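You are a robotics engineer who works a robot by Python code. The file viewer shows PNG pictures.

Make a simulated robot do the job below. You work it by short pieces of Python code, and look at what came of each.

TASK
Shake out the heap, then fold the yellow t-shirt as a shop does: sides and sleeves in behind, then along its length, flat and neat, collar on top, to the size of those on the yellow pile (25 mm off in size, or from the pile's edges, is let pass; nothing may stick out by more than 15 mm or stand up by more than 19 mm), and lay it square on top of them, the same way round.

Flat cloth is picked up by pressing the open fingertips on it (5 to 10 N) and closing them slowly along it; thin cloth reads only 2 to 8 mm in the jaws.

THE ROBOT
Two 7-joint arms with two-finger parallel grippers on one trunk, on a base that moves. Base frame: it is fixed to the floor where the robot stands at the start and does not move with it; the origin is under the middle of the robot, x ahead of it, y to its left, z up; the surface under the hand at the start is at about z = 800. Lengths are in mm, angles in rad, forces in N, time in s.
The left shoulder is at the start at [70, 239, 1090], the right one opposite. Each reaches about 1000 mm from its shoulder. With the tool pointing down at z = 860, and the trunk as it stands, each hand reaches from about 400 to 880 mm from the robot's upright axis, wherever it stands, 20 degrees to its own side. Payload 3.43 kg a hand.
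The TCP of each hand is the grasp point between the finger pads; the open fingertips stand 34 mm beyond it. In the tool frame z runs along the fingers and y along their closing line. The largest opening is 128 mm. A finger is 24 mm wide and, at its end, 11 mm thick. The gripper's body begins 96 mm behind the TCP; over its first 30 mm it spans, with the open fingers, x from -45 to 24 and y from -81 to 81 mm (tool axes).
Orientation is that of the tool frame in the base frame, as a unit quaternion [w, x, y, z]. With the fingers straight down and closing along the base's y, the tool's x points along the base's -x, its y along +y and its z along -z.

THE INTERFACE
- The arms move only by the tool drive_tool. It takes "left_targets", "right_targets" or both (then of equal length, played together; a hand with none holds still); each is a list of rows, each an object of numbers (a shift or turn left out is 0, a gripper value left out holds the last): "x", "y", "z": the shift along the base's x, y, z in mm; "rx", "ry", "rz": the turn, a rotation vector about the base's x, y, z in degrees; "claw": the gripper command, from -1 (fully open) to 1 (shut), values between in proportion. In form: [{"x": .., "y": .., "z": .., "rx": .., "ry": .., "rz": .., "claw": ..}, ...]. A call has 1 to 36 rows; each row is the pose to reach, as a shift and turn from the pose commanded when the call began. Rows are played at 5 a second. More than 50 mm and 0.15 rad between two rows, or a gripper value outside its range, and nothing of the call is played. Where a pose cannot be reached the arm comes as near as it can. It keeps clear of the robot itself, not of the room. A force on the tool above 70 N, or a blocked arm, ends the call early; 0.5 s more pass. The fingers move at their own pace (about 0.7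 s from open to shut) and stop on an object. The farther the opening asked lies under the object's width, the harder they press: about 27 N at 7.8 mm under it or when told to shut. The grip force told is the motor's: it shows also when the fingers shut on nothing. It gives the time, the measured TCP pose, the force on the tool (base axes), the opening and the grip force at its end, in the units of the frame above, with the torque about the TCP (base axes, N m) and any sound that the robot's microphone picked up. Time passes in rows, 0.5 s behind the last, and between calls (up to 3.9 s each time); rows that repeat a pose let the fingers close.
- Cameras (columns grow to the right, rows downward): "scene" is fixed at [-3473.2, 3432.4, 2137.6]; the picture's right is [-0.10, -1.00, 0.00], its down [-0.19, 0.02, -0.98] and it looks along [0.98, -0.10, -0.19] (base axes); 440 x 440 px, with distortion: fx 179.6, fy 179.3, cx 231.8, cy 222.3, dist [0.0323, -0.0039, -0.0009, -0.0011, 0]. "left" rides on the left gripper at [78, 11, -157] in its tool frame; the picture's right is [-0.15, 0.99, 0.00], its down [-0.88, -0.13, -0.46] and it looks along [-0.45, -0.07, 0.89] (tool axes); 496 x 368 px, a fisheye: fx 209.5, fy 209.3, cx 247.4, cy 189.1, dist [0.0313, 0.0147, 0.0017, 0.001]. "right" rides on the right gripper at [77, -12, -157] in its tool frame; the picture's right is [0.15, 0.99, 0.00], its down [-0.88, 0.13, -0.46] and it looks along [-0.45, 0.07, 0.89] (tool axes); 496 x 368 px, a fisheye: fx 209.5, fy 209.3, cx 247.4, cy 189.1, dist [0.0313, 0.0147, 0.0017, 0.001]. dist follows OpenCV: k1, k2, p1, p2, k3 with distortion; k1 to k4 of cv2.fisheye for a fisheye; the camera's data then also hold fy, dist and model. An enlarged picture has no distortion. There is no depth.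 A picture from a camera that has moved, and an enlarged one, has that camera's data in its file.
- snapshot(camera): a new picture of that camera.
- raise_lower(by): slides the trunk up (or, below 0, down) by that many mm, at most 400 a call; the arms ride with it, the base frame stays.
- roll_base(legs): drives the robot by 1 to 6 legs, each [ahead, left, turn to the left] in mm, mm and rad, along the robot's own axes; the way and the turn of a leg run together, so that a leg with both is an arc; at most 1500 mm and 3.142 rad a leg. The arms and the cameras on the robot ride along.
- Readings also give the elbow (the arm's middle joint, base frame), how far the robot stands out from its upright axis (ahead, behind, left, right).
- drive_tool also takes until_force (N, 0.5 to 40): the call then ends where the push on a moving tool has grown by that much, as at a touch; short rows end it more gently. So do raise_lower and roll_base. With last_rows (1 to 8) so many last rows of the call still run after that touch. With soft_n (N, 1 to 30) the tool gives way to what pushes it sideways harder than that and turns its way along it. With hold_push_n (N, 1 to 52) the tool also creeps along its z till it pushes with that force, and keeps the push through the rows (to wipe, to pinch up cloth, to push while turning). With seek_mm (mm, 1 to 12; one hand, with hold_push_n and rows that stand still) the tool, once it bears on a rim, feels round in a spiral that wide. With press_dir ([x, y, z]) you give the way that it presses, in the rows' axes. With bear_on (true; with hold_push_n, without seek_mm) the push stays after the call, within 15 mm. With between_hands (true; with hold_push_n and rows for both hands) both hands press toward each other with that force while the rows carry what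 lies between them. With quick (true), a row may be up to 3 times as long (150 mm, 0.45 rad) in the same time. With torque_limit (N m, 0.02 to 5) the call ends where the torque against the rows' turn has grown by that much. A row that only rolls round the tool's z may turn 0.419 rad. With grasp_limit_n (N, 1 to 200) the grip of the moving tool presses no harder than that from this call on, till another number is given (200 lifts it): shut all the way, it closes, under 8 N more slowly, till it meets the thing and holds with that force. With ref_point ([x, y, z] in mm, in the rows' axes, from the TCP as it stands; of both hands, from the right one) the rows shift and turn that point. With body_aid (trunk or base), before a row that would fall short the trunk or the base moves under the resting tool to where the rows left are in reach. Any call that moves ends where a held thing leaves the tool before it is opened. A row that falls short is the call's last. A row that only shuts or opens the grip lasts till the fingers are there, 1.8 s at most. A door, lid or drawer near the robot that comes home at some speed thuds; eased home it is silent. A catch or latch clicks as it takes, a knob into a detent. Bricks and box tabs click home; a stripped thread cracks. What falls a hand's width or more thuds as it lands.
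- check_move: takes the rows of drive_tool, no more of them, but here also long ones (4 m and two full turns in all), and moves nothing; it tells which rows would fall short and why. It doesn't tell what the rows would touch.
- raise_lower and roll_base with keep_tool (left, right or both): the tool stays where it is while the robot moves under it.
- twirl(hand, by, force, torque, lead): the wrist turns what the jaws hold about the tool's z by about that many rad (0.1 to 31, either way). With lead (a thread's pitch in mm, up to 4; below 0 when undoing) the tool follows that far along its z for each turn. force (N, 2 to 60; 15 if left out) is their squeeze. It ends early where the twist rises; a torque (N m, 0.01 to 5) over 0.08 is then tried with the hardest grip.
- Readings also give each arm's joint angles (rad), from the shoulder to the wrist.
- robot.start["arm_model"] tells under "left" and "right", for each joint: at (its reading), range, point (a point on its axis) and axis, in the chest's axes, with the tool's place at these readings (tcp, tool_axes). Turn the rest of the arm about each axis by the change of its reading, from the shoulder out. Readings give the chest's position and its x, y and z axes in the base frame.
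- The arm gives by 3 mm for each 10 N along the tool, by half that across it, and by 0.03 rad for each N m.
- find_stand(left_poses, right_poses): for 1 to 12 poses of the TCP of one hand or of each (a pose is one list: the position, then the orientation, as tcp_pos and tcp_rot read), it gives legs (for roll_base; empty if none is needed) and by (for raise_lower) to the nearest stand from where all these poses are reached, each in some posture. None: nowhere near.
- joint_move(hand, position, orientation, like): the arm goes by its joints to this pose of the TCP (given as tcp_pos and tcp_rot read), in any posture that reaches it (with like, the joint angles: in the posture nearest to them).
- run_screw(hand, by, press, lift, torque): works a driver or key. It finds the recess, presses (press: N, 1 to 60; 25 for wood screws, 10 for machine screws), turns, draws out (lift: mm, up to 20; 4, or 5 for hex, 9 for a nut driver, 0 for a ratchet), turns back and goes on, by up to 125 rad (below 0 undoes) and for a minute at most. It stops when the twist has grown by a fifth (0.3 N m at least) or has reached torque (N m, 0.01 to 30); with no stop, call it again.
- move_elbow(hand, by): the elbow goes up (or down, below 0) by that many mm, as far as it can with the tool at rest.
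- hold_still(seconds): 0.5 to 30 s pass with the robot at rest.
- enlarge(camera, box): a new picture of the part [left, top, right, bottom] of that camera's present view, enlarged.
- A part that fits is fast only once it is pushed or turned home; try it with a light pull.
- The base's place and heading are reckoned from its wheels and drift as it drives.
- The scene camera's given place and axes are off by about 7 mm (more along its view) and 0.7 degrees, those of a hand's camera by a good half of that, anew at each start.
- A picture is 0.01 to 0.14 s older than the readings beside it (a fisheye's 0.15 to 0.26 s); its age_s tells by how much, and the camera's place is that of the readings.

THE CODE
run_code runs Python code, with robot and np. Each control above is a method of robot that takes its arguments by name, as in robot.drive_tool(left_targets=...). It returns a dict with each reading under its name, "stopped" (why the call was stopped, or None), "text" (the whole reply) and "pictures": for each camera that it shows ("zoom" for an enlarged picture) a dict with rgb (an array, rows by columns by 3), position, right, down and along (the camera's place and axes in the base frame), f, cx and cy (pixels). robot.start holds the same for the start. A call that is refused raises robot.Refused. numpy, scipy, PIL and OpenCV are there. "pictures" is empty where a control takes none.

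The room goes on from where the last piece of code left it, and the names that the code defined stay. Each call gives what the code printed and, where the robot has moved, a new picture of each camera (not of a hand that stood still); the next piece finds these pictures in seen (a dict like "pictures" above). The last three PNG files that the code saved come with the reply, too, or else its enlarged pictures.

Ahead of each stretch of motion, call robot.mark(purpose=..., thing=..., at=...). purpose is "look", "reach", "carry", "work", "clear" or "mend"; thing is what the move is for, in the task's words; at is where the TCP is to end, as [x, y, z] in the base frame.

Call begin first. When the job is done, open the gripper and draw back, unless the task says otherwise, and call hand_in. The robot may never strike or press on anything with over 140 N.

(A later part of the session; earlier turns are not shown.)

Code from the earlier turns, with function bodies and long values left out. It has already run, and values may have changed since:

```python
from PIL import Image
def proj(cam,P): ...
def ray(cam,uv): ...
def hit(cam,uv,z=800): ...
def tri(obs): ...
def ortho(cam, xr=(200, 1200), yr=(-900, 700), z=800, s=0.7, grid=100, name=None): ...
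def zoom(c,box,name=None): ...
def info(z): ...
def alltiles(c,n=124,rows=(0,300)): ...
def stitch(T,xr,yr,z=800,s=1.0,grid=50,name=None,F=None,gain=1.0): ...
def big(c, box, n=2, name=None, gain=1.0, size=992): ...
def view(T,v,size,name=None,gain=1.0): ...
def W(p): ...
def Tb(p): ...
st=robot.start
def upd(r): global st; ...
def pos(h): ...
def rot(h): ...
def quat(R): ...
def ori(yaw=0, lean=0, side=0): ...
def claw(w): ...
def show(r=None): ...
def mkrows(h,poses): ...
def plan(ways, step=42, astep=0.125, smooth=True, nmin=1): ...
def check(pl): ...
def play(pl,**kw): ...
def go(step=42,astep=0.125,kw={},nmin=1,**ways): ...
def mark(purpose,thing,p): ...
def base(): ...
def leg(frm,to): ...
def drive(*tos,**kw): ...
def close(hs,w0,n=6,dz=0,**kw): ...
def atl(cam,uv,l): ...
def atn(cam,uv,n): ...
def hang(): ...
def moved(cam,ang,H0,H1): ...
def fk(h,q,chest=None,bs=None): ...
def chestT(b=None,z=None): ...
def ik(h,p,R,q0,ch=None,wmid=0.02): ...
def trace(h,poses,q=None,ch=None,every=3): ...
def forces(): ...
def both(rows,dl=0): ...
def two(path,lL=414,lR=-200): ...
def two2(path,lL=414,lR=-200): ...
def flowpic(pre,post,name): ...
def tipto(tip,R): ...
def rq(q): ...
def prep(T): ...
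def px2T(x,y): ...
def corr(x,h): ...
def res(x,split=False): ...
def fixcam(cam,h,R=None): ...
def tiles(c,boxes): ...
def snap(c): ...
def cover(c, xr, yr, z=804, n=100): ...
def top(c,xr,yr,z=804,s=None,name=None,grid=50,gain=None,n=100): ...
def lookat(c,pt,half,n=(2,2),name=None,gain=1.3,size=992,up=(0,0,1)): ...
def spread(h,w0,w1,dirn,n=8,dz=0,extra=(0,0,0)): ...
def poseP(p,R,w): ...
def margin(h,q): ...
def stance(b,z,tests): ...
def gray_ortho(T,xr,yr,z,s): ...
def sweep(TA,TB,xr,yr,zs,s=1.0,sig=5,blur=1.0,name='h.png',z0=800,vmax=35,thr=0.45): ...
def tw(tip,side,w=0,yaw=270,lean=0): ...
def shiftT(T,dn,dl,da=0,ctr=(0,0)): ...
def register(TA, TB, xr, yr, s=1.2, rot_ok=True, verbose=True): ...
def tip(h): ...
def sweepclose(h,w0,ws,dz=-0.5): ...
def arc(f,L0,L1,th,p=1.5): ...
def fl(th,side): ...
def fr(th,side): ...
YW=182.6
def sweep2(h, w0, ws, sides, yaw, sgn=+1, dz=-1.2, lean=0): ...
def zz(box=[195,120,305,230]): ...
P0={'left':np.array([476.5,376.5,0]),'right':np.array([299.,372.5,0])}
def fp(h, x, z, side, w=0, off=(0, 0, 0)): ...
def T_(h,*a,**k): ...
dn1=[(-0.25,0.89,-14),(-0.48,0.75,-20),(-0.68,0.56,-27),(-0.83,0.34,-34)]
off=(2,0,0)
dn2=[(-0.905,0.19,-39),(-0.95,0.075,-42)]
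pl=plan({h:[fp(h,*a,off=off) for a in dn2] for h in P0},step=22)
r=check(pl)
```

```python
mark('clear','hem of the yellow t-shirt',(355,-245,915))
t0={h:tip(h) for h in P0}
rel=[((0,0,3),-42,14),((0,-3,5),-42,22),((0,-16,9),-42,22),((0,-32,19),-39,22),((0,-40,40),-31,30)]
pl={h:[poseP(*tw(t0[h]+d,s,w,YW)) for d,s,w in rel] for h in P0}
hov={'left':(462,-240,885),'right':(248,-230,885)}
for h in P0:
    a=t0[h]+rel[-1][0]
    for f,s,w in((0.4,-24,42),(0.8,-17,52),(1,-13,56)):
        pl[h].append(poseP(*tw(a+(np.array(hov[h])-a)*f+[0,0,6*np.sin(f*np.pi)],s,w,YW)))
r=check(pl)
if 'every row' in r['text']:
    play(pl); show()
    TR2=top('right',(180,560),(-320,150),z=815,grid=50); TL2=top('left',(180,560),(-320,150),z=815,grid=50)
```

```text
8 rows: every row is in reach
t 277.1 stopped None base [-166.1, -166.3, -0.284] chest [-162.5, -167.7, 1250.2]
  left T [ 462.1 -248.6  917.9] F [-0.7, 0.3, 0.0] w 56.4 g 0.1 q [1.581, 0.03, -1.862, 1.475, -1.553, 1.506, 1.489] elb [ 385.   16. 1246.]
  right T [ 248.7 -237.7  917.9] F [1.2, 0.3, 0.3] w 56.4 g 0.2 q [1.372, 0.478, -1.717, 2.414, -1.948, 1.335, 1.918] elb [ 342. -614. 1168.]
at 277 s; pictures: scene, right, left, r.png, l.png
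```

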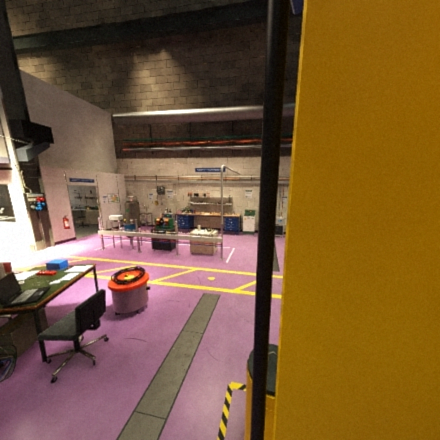

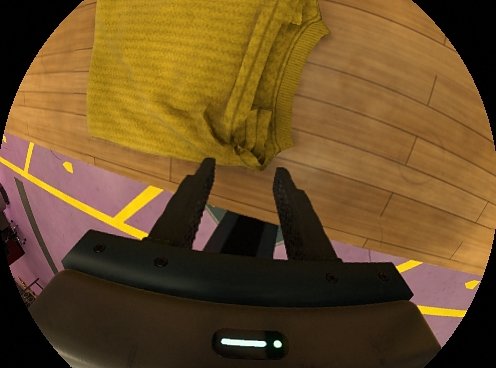

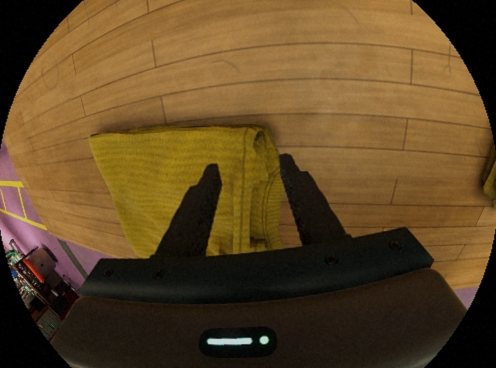

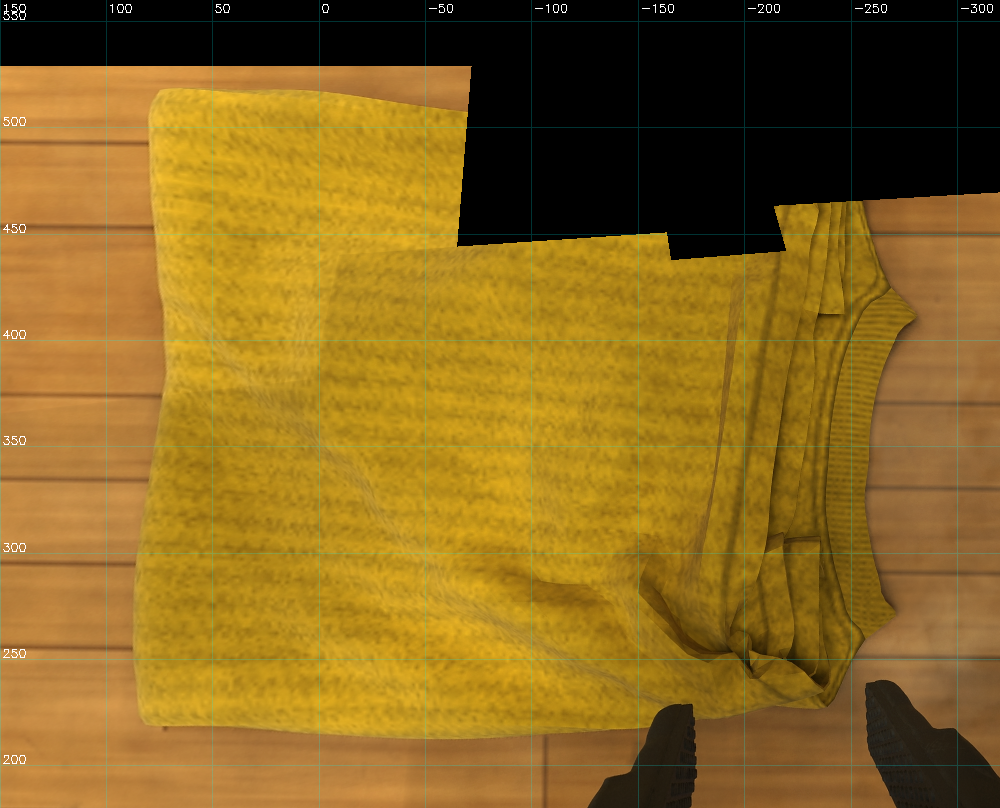

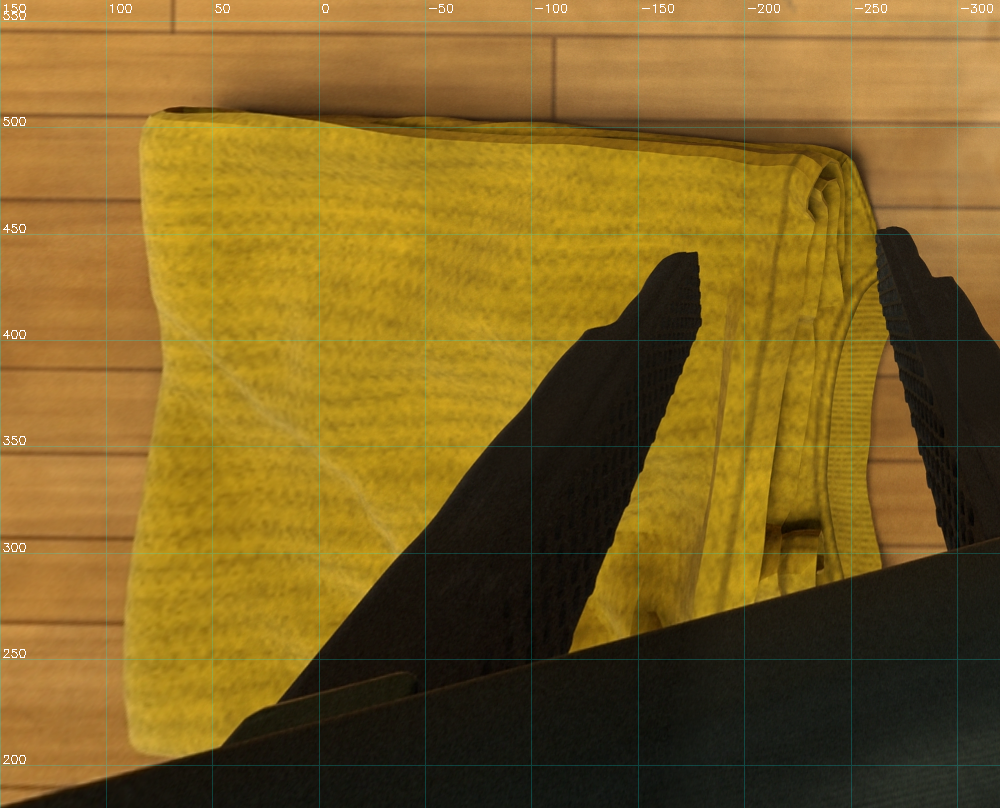

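```python
v=lookat('right',(262,-200,818),(75,75),(2,2),'z2.png',gain=1.3,up=(1,0,0))
v=lookat('left',(465,-225,818),(60,60),(2,2),'z3.png',gain=1.4,up=(1,0,0))
Z,Q=sweep(TL2,TR2,(200,530),(-290,110),np.arange(798,860,1.0),s=1.2,vmax=50)
```

```text
at 277 s; pictures: z2.png, z3.png, h.png
```

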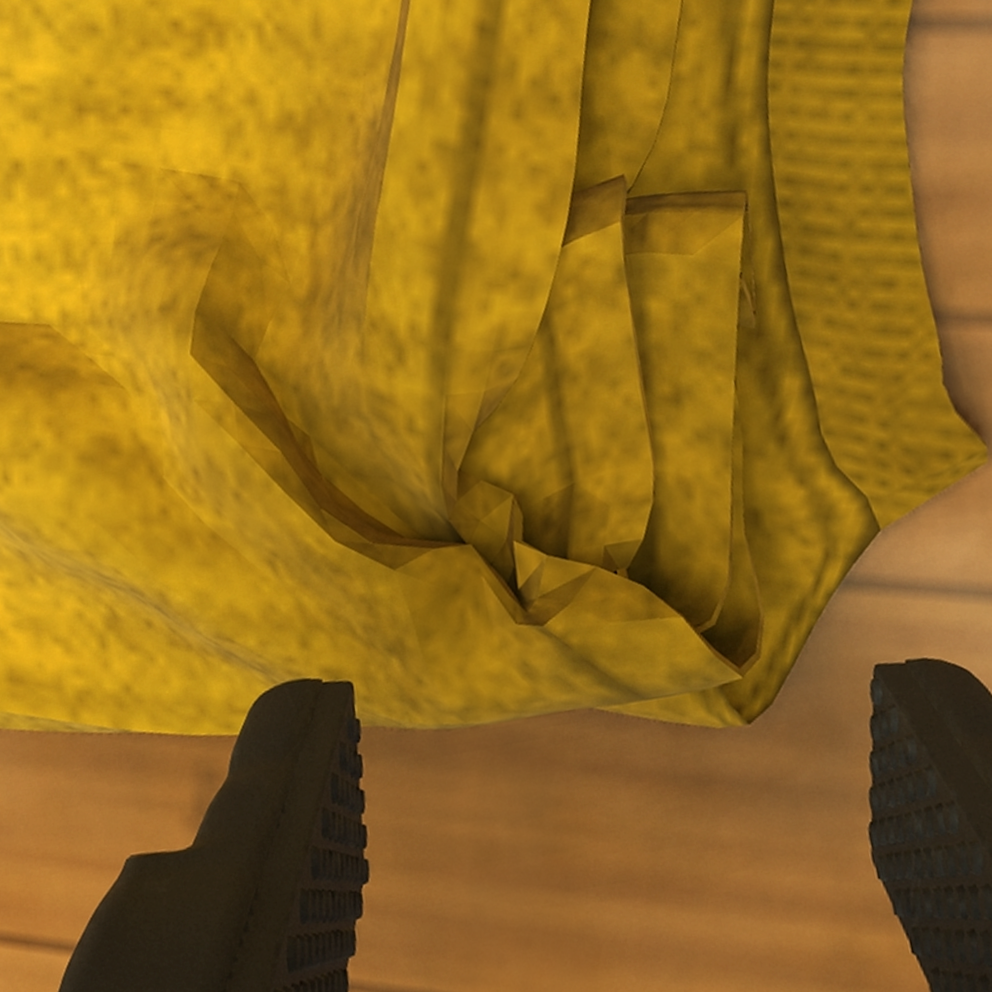

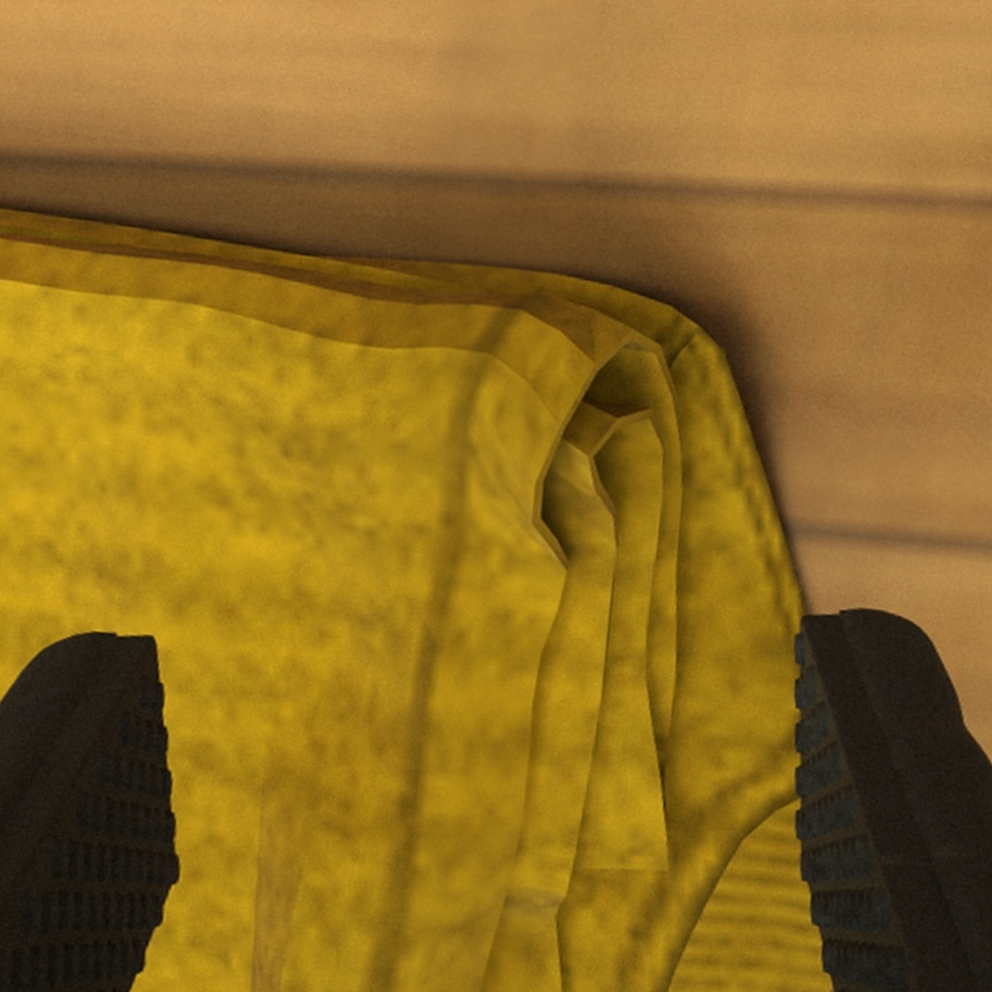

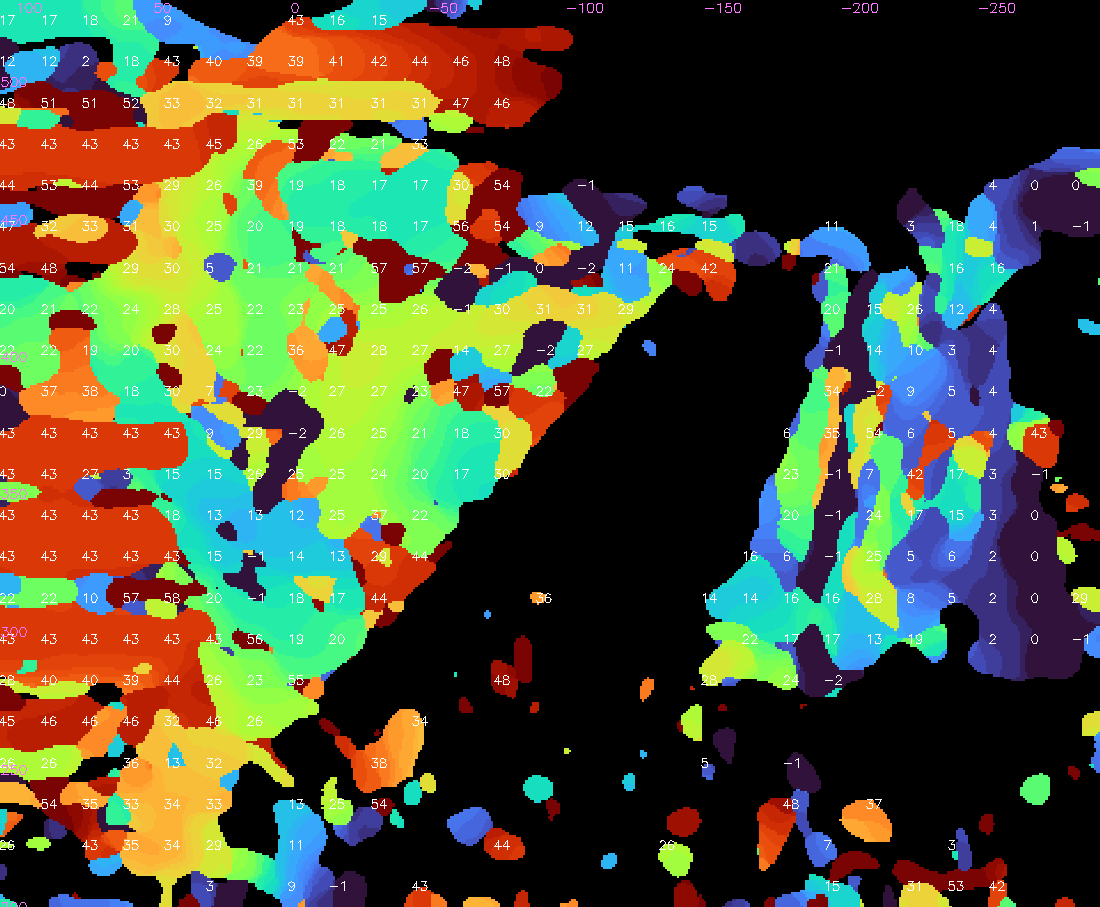

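```python
cam=snap('right'); uv=proj(cam,np.array([W((252,-203,820))]))[0]; print(uv,Tb(cam['position']))
z=robot.enlarge(camera='right',box=[uv[0]-24,uv[1]-24,uv[0]+24,uv[1]+24])['pictures']['zoom']
a=z['rgb'].astype(float); a=np.clip((a-20)*1.6,0,255).astype(np.uint8)
Image.fromarray(a).resize((1000,1000),Image.BICUBIC).save('z.png'); ZK=z; print(z['rgb'].shape)
```

```text
[236.96060749 147.87290292] [ 324.93336517 -260.2072955  1066.48936863]
(496, 496, 3)
at 277 s; pictures: z.png
```

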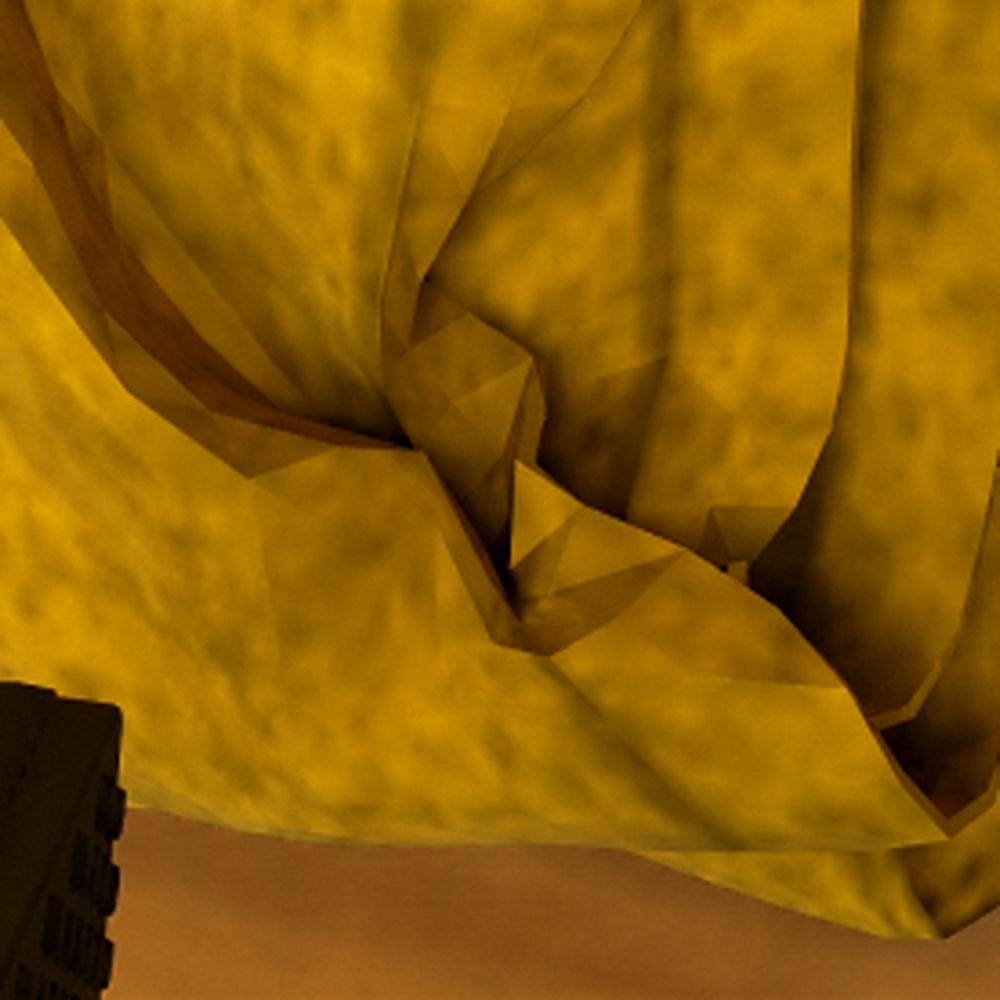

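```python
a=top('right',(200,320),(-290,-150),z=803,grid=10,s=6,name='r.png',n=60)
b=top('left',(410,520),(-300,-160),z=803,grid=10,s=6,name='l.png',n=60)
print(st['left_torque'],st['right_torque'],forces())
```

```text
[-0.06, -0.1, -0.06] [-0.06, 0.18, 0.01] {'left': [-0.8, 0.1, 0.0], 'right': [1.1, 0.6, 0.3]}
at 277 s; pictures: r.png, l.png
```

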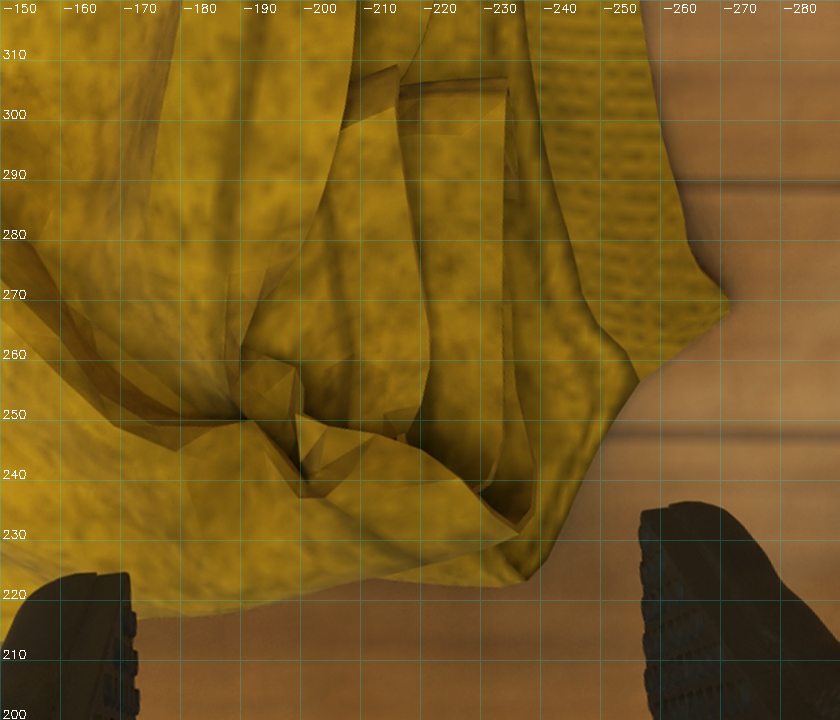

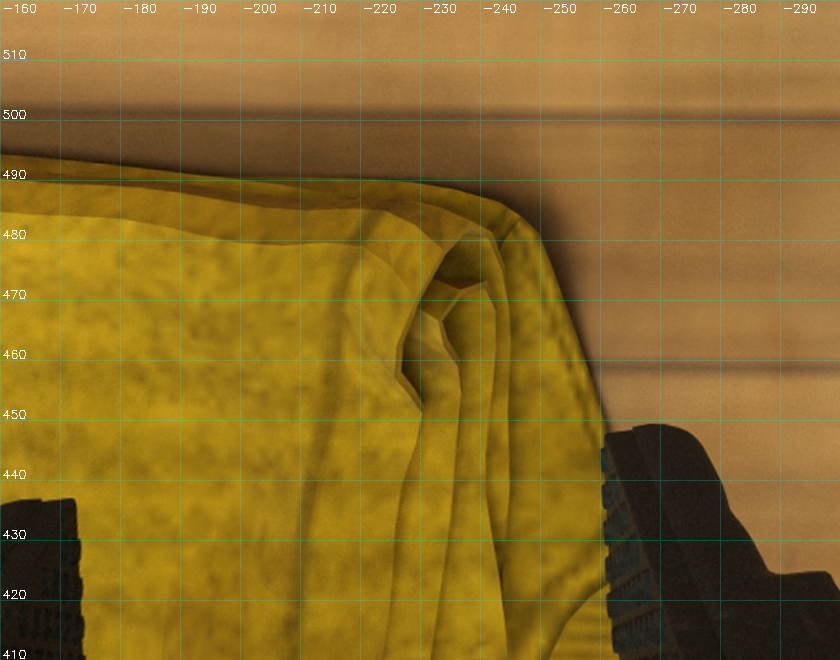

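```python
G={'left':(472,-241.5),'right':(244,-236)}; WG={'left':49,'right':52}
mark('reach','shoulder corners of the folded t-shirt',(358,-245,840))
tq0={h:Tb(st[h+'_torque']) for h in G}
pl=plan({h:[tw((*G[h],840),-11,WG[h],YW),tw((*G[h],815),-11,WG[h],YW)] for h in G},step=22); play(pl)
print(forces(),[st[h+'_width'] for h in G])
pl=plan({h:[tw((*G[h],803),-11,None,YW)] for h in G},step=2.5,smooth=False); play(pl,until_force=6)
for h in G: print(h,tip(h).round(1),st[h+'_width'],forces()[h],(Tb(st[h+'_torque'])-tq0[h]).round(2))
zz([185,105,315,235])
```

```text
{'left': [-0.4, -0.4, 0.2], 'right': [0.7, 0.4, 0.8]} [49.5, 52.2]
STOPPED stopped in row 5 (right hand): the force on the tool changed by as much as was asked; the commanded pose now lies on the row's line, as far along as the tool got
left [ 471.9 -241.7  807. ] 49.5 [-0.4, -0.3, 1.4] [0.15 0.04 0.02]
right [ 243.7 -235.9  807.2] 52.4 [0.8, 0.3, 1.4] [ 0.06 -0.02  0.  ]
at 281 s; pictures: scene, right, left, z.png
```

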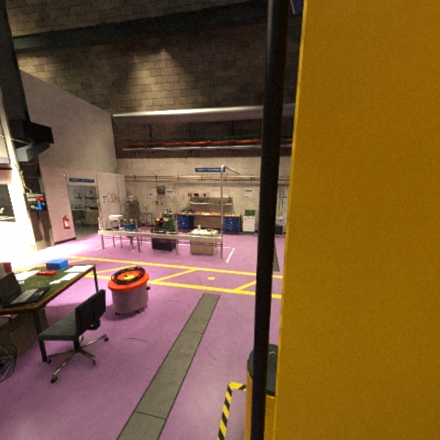

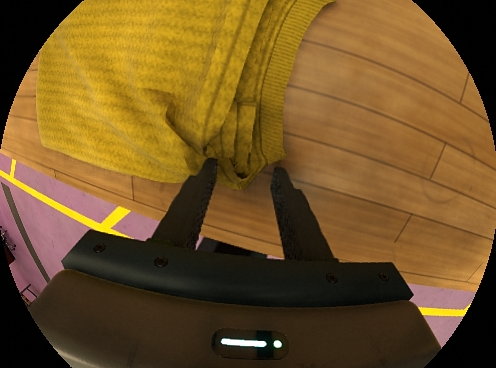

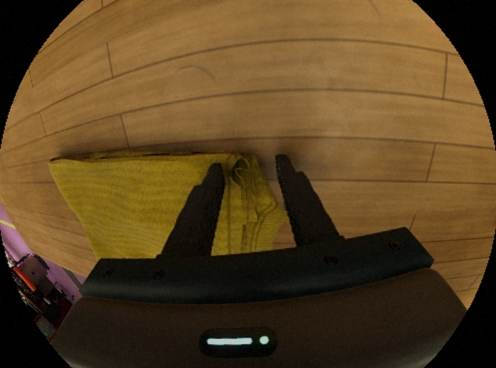

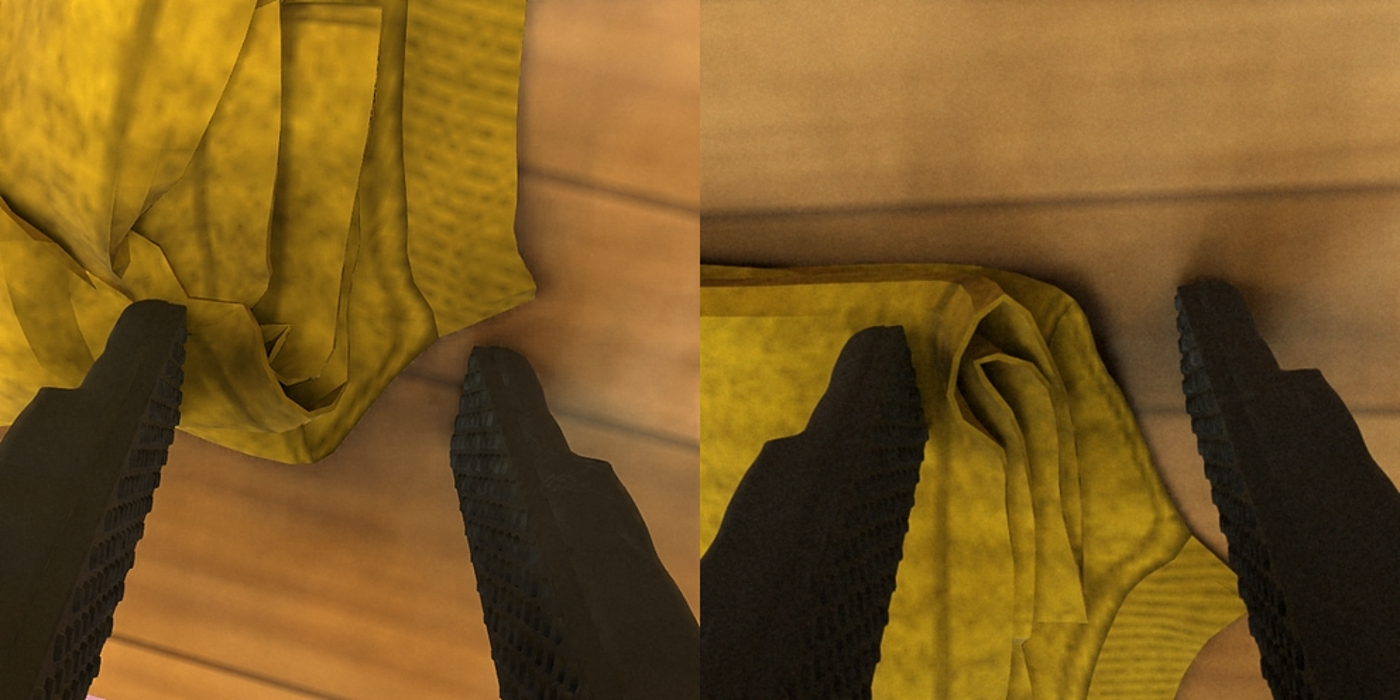

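```python
def innerpt(h):  # inner (+l, tool -y) finger's tip edge
    R=rot(h);yv=Tb(R.apply([0,1,0]));return tip(h)-st[h+'_width']/2*yv
IN={h:innerpt(h) for h in G}; print(IN)
def sw(h,w,t,zin,cl=None):
    R=ori(YW,0,t);yv=Tb(R.apply([0,1,0]));zv=Tb(R.apply([0,0,1]));tn=np.array([*IN[h][:2],zin])
    return poseP(tn+w/2*yv-34*zv,R,w if cl is None else cl)
D={'left':9.2,'right':10.0}
WS={'left':[46,42,38,34,30],'right':[49,45,41,37,33]}
pl={h:[sw(h,w,-np.degrees(np.arcsin(D[h]/(w+11))),800+D[h]-1.0) for w in WS[h]] for h in G}
play(pl,grasp_limit_n=12)
for h in G: print(h,tip(h).round(1),innerpt(h).round(1),st[h+'_width'],forces()[h],(Tb(st[h+'_torque'])-tq0[h]).round(2))
zz([195,110,305,220])
```

```text
{'left': array([ 470.76724695, -217.39261179,  811.73644344]), 'right': array([ 242.52879773, -210.20427255,  812.21953908])}
left [ 471.6 -232.8  806. ] [ 470.9 -218.1  809.3] 30.1 [-0.3, -1.3, 3.1] [0.09 0.14 0.05]
right [ 244.1 -226.6  806.3] [ 243.2 -211.2  810. ] 31.7 [0.6, -0.4, 3.6] [ 0.1  -0.06 -0.01]
at 287 s; pictures: scene, right, left, z.png
```

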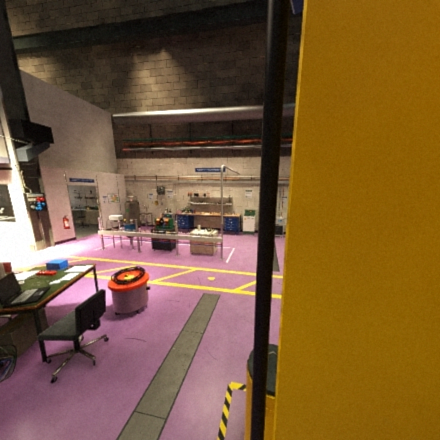

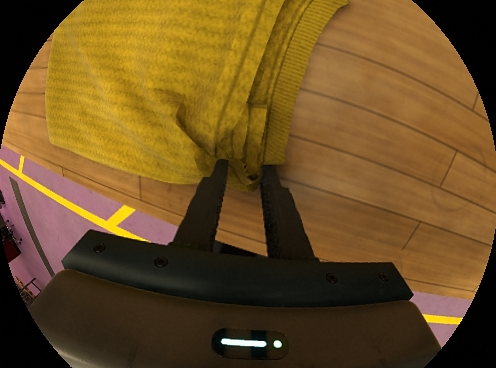

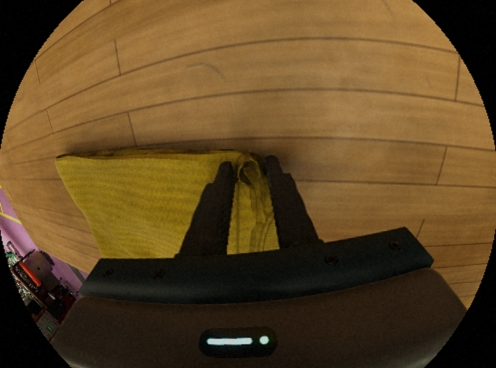

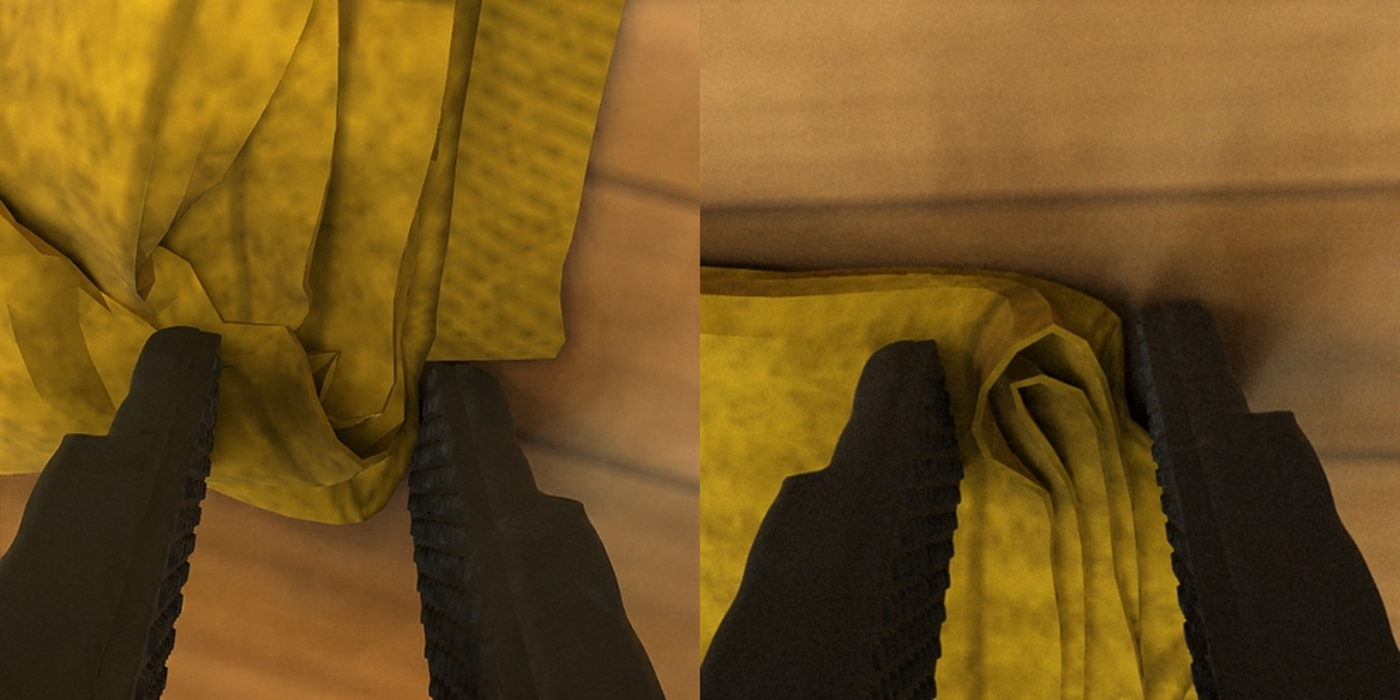

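```python
seq=[(26,-13,26),(22,-13,22),(18,-12,18),(14,-11,14),(12,-11,0),(11,-11,0),(11,-11,0)]
pl={h:[sw(h,w,t,800+D[h]-0.6,cl) for w,t,cl in seq] for h in G}
play(pl,grasp_limit_n=10)
for h in G: print(h,tip(h).round(1),innerpt(h).round(1),st[h+'_width'],st[h+'_gripper_force'],forces()[h])
zz([200,115,295,210])
```

```text
left [ 470.5 -221.8  808.2] [ 470.2 -216.4  809.3] 11.0 6.3 [-0.8, -0.6, 3.3]
right [ 242.1 -215.6  807.8] [ 241.9 -210.7  808.8] 10.1 3.1 [1.6, 0.1, 4.5]
at 289 s; pictures: scene, right, left, z.png
```

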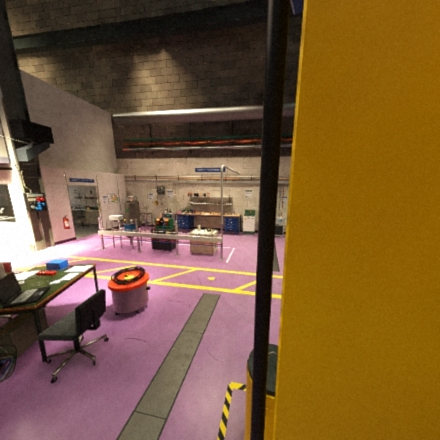

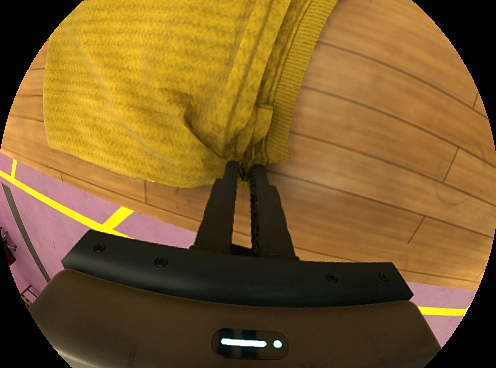

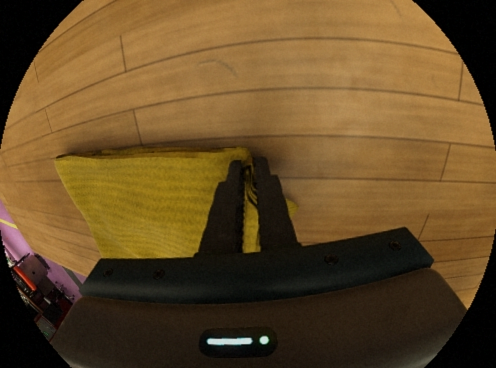

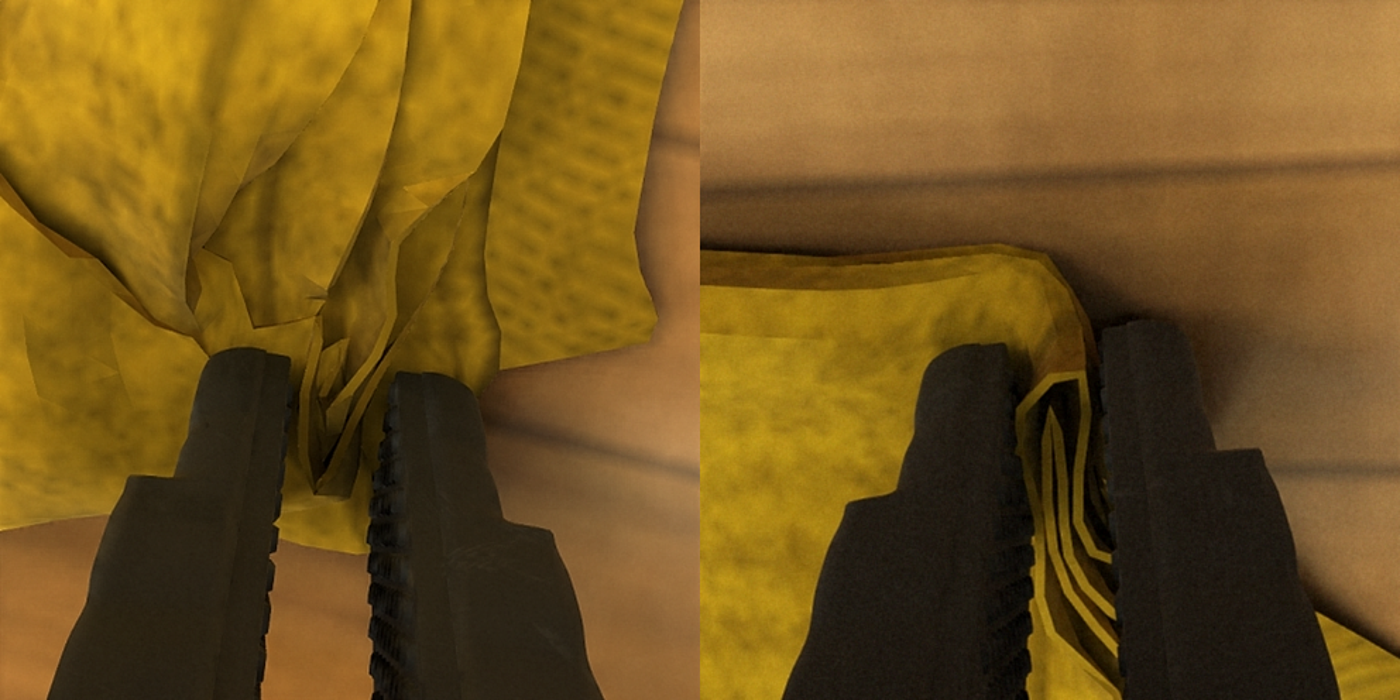

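```python
upd(robot.hold_still(seconds=0.5))
for h in G: print(h,tip(h).round(1),innerpt(h).round(1),st[h+'_width'],st[h+'_gripper_force'],forces()[h])
zz([215,135,275,195])
v=lookat('right',(450,-235,815),(70,70),(2,2),'z2.png',gain=1.4)
```

```text
left [ 470.8 -221.5  808. ] [ 470.6 -216.7  809. ] 9.9 10.1 [-1.9, -0.9, 4.2]
right [ 242.3 -214.8  808.8] [ 242.2 -212.9  809.1] 3.9 22.9 [1.8, 0.8, 4.8]
at 290 s; pictures: scene, right, z.png, z2.png
```

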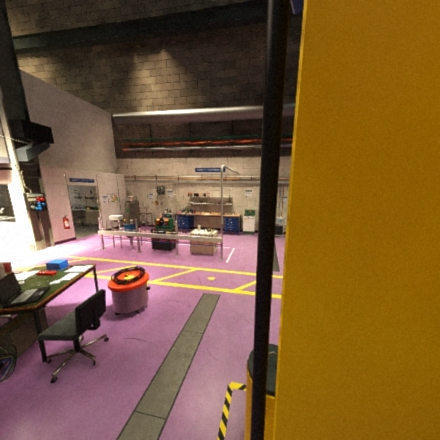

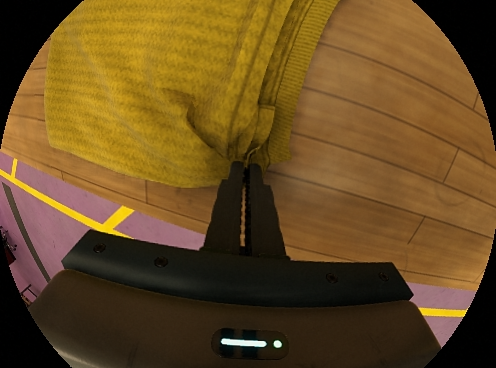

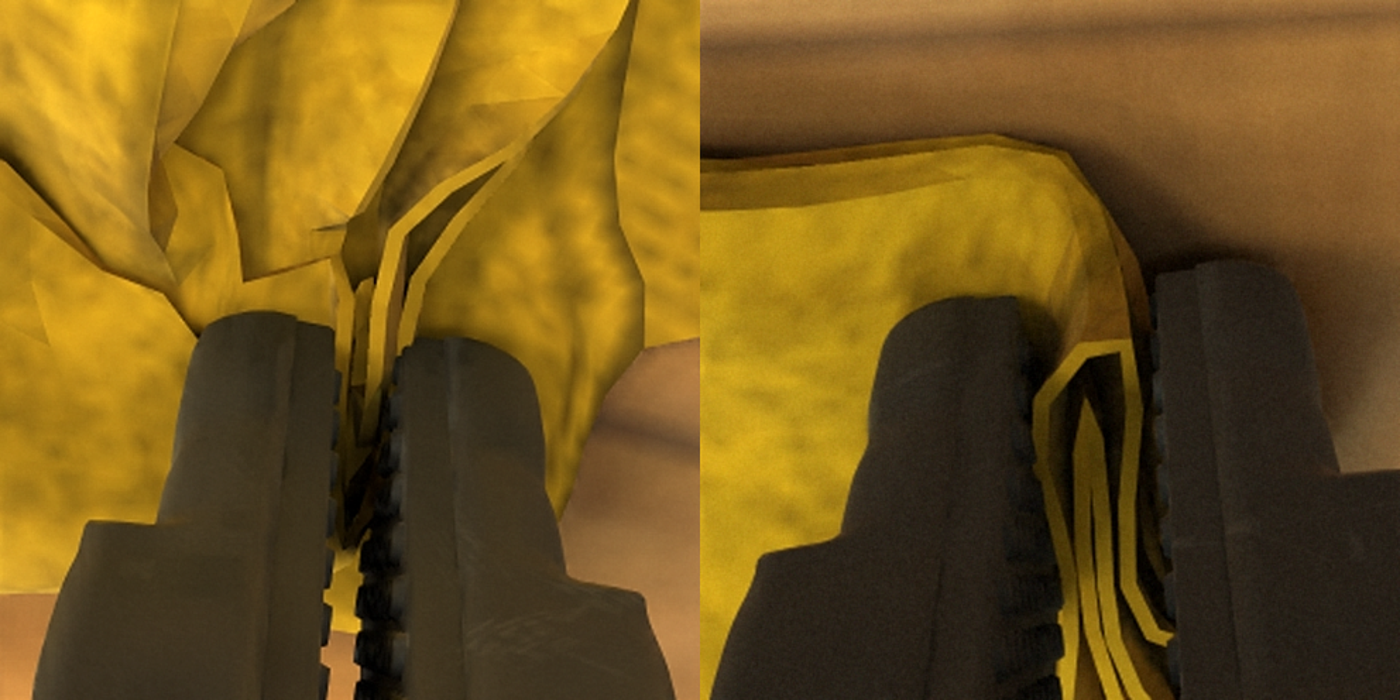

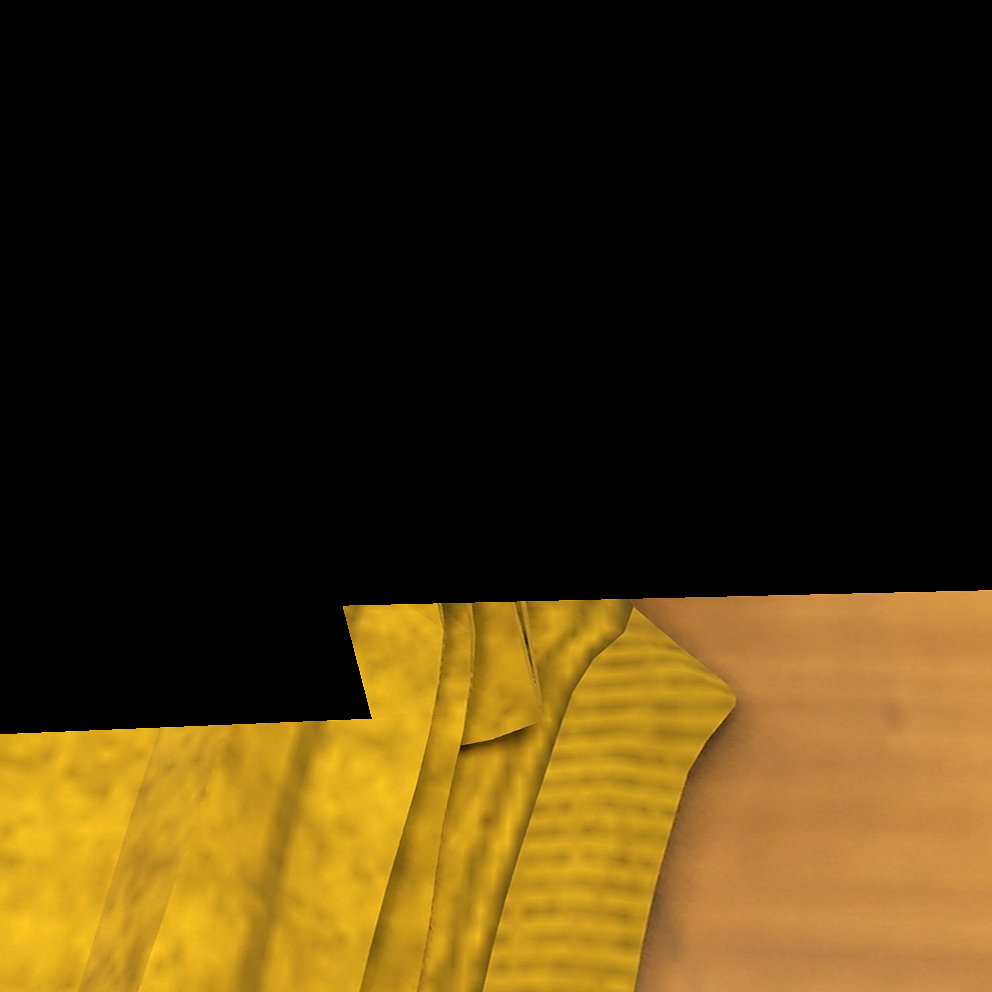

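```python
mark('mend','near shoulder corner of the folded t-shirt',(237,-238,865))
rows=[poseP(*tw((242,-220,813),-14,16,YW)),poseP(*tw((242,-230,822),-14,36,YW)),poseP(*tw((240,-234,834),-11,54,YW)),poseP(*tw((237,-232,840),-9,58,YW))]
play(dict(right=rows)); print(tip('right').round(1),st['right_width'],st['left_width'],st['left_gripper_force'])
a=top('right',(195,315),(-290,-150),z=805,grid=10,s=6,name='r.png',n=60)
```

```text
[ 236.8 -232.8  838.4] 58.0 9.9 9.5
at 291 s; pictures: scene, right, r.png
```

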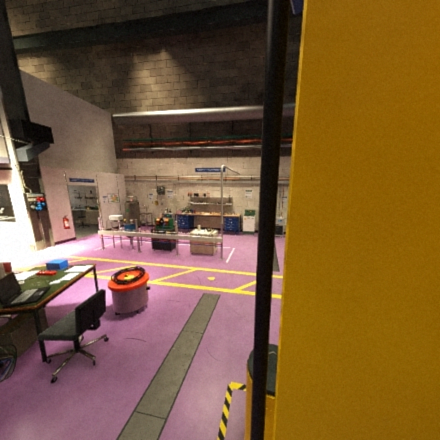

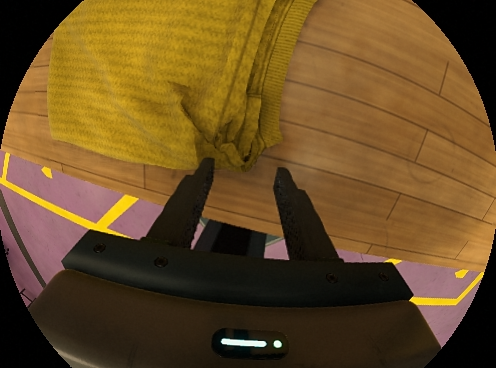

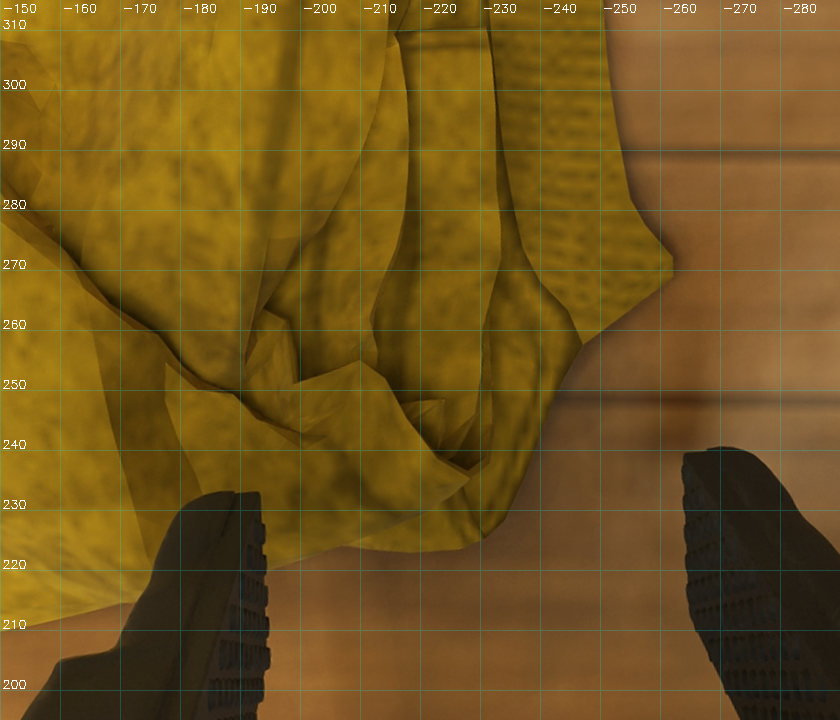

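```python
IN['right']=np.array([235.,-192.,0])
t=-np.degrees(np.arcsin(8.6/69))
p,R,c=sw('right',58,t,822); play(dict(right=[sw('right',58,t,838),(p,R,c)]))
p,R,c=sw('right',58,t,804)
pl=plan(dict(right=[(p,R,None)]),step=2.5,smooth=False); play(pl,until_force=6)
h='right';print(h,tip(h).round(1),innerpt(h).round(1),st[h+'_width'],forces()[h],(Tb(st[h+'_torque'])-tq0[h]).round(2))
def z1(h='right',box=[195,110,305,220]):
    a=robot.enlarge(camera=h,box=box)['pictures']['zoom']['rgb']
    Image.fromarray(np.clip(a*1.5,0,255).astype(np.uint8)).resize((900,900),Image.BICUBIC).save('z.png')
z1()
```

```text
STOPPED stopped in row 8 (right hand): the force on the tool changed by as much as was asked; the commanded pose now lies on the row's line, as far along as the tool got
right [ 236.5 -220.9  805.7] [ 235.3 -192.1  809.4] 58.2 [0.5, 0.5, 2.9] [ 0.14 -0.07 -0.01]
at 295 s; pictures: scene, right, z.png
```

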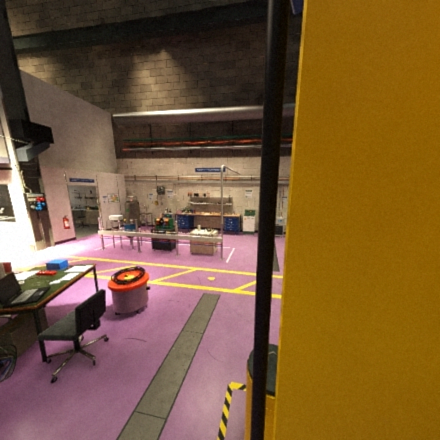

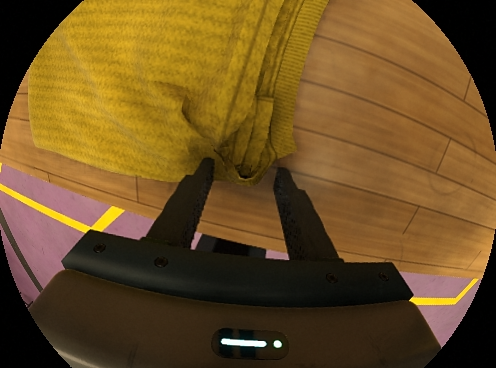

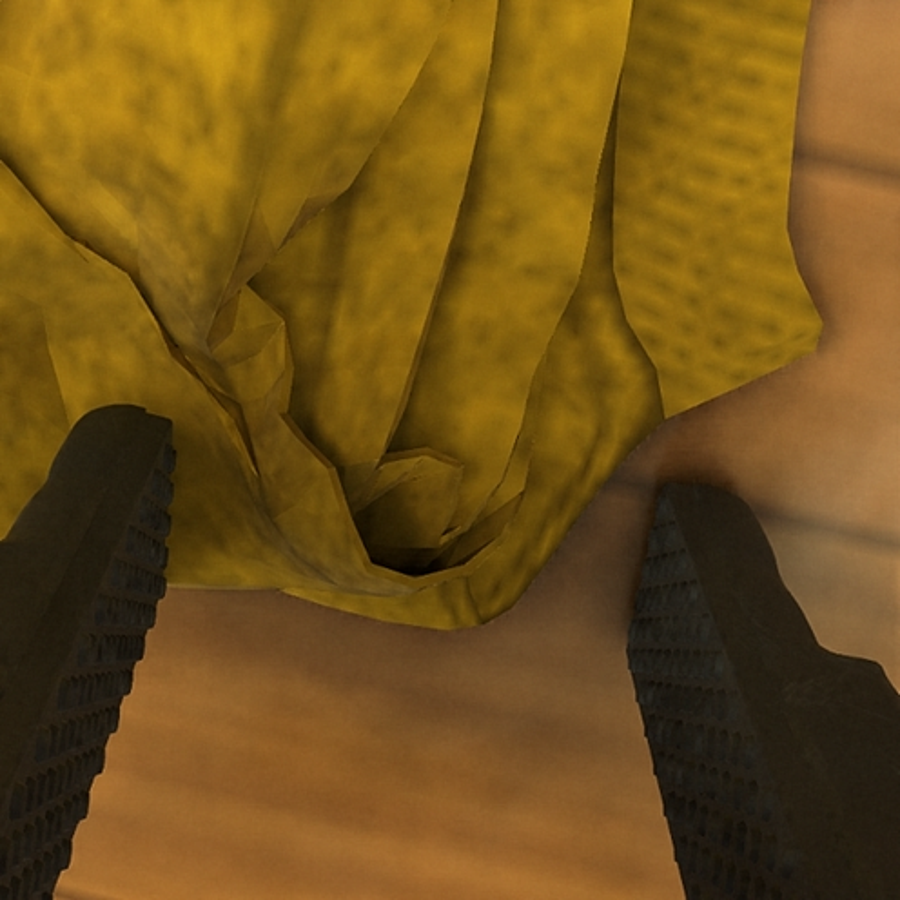

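```python
IN['right']=innerpt('right')
seq=[(54,8.8),(50,8.8),(46,8.8),(42,8.8),(38,9.0),(34,9.3),(30,9.6),(26,9.8),(22,9.8),(18,9.8)]
rows=[sw('right',w,-np.degrees(np.arcsin(d/(w+11))),807.6+(d-8.8)*0.6) for w,d in seq]
play(dict(right=rows),grasp_limit_n=10)
h='right';print(h,tip(h).round(1),innerpt(h).round(1),st[h+'_width'],forces()[h],(Tb(st[h+'_torque'])-tq0[h]).round(2))
z1(box=[205,120,295,210])
```

```text
right [ 236.  -202.4  807.4] [ 235.5 -191.   811.3] 24.2 [1.3, -5.7, 17.8] [-0.47  0.05  0.1 ]
at 299 s; pictures: scene, right, z.png
```

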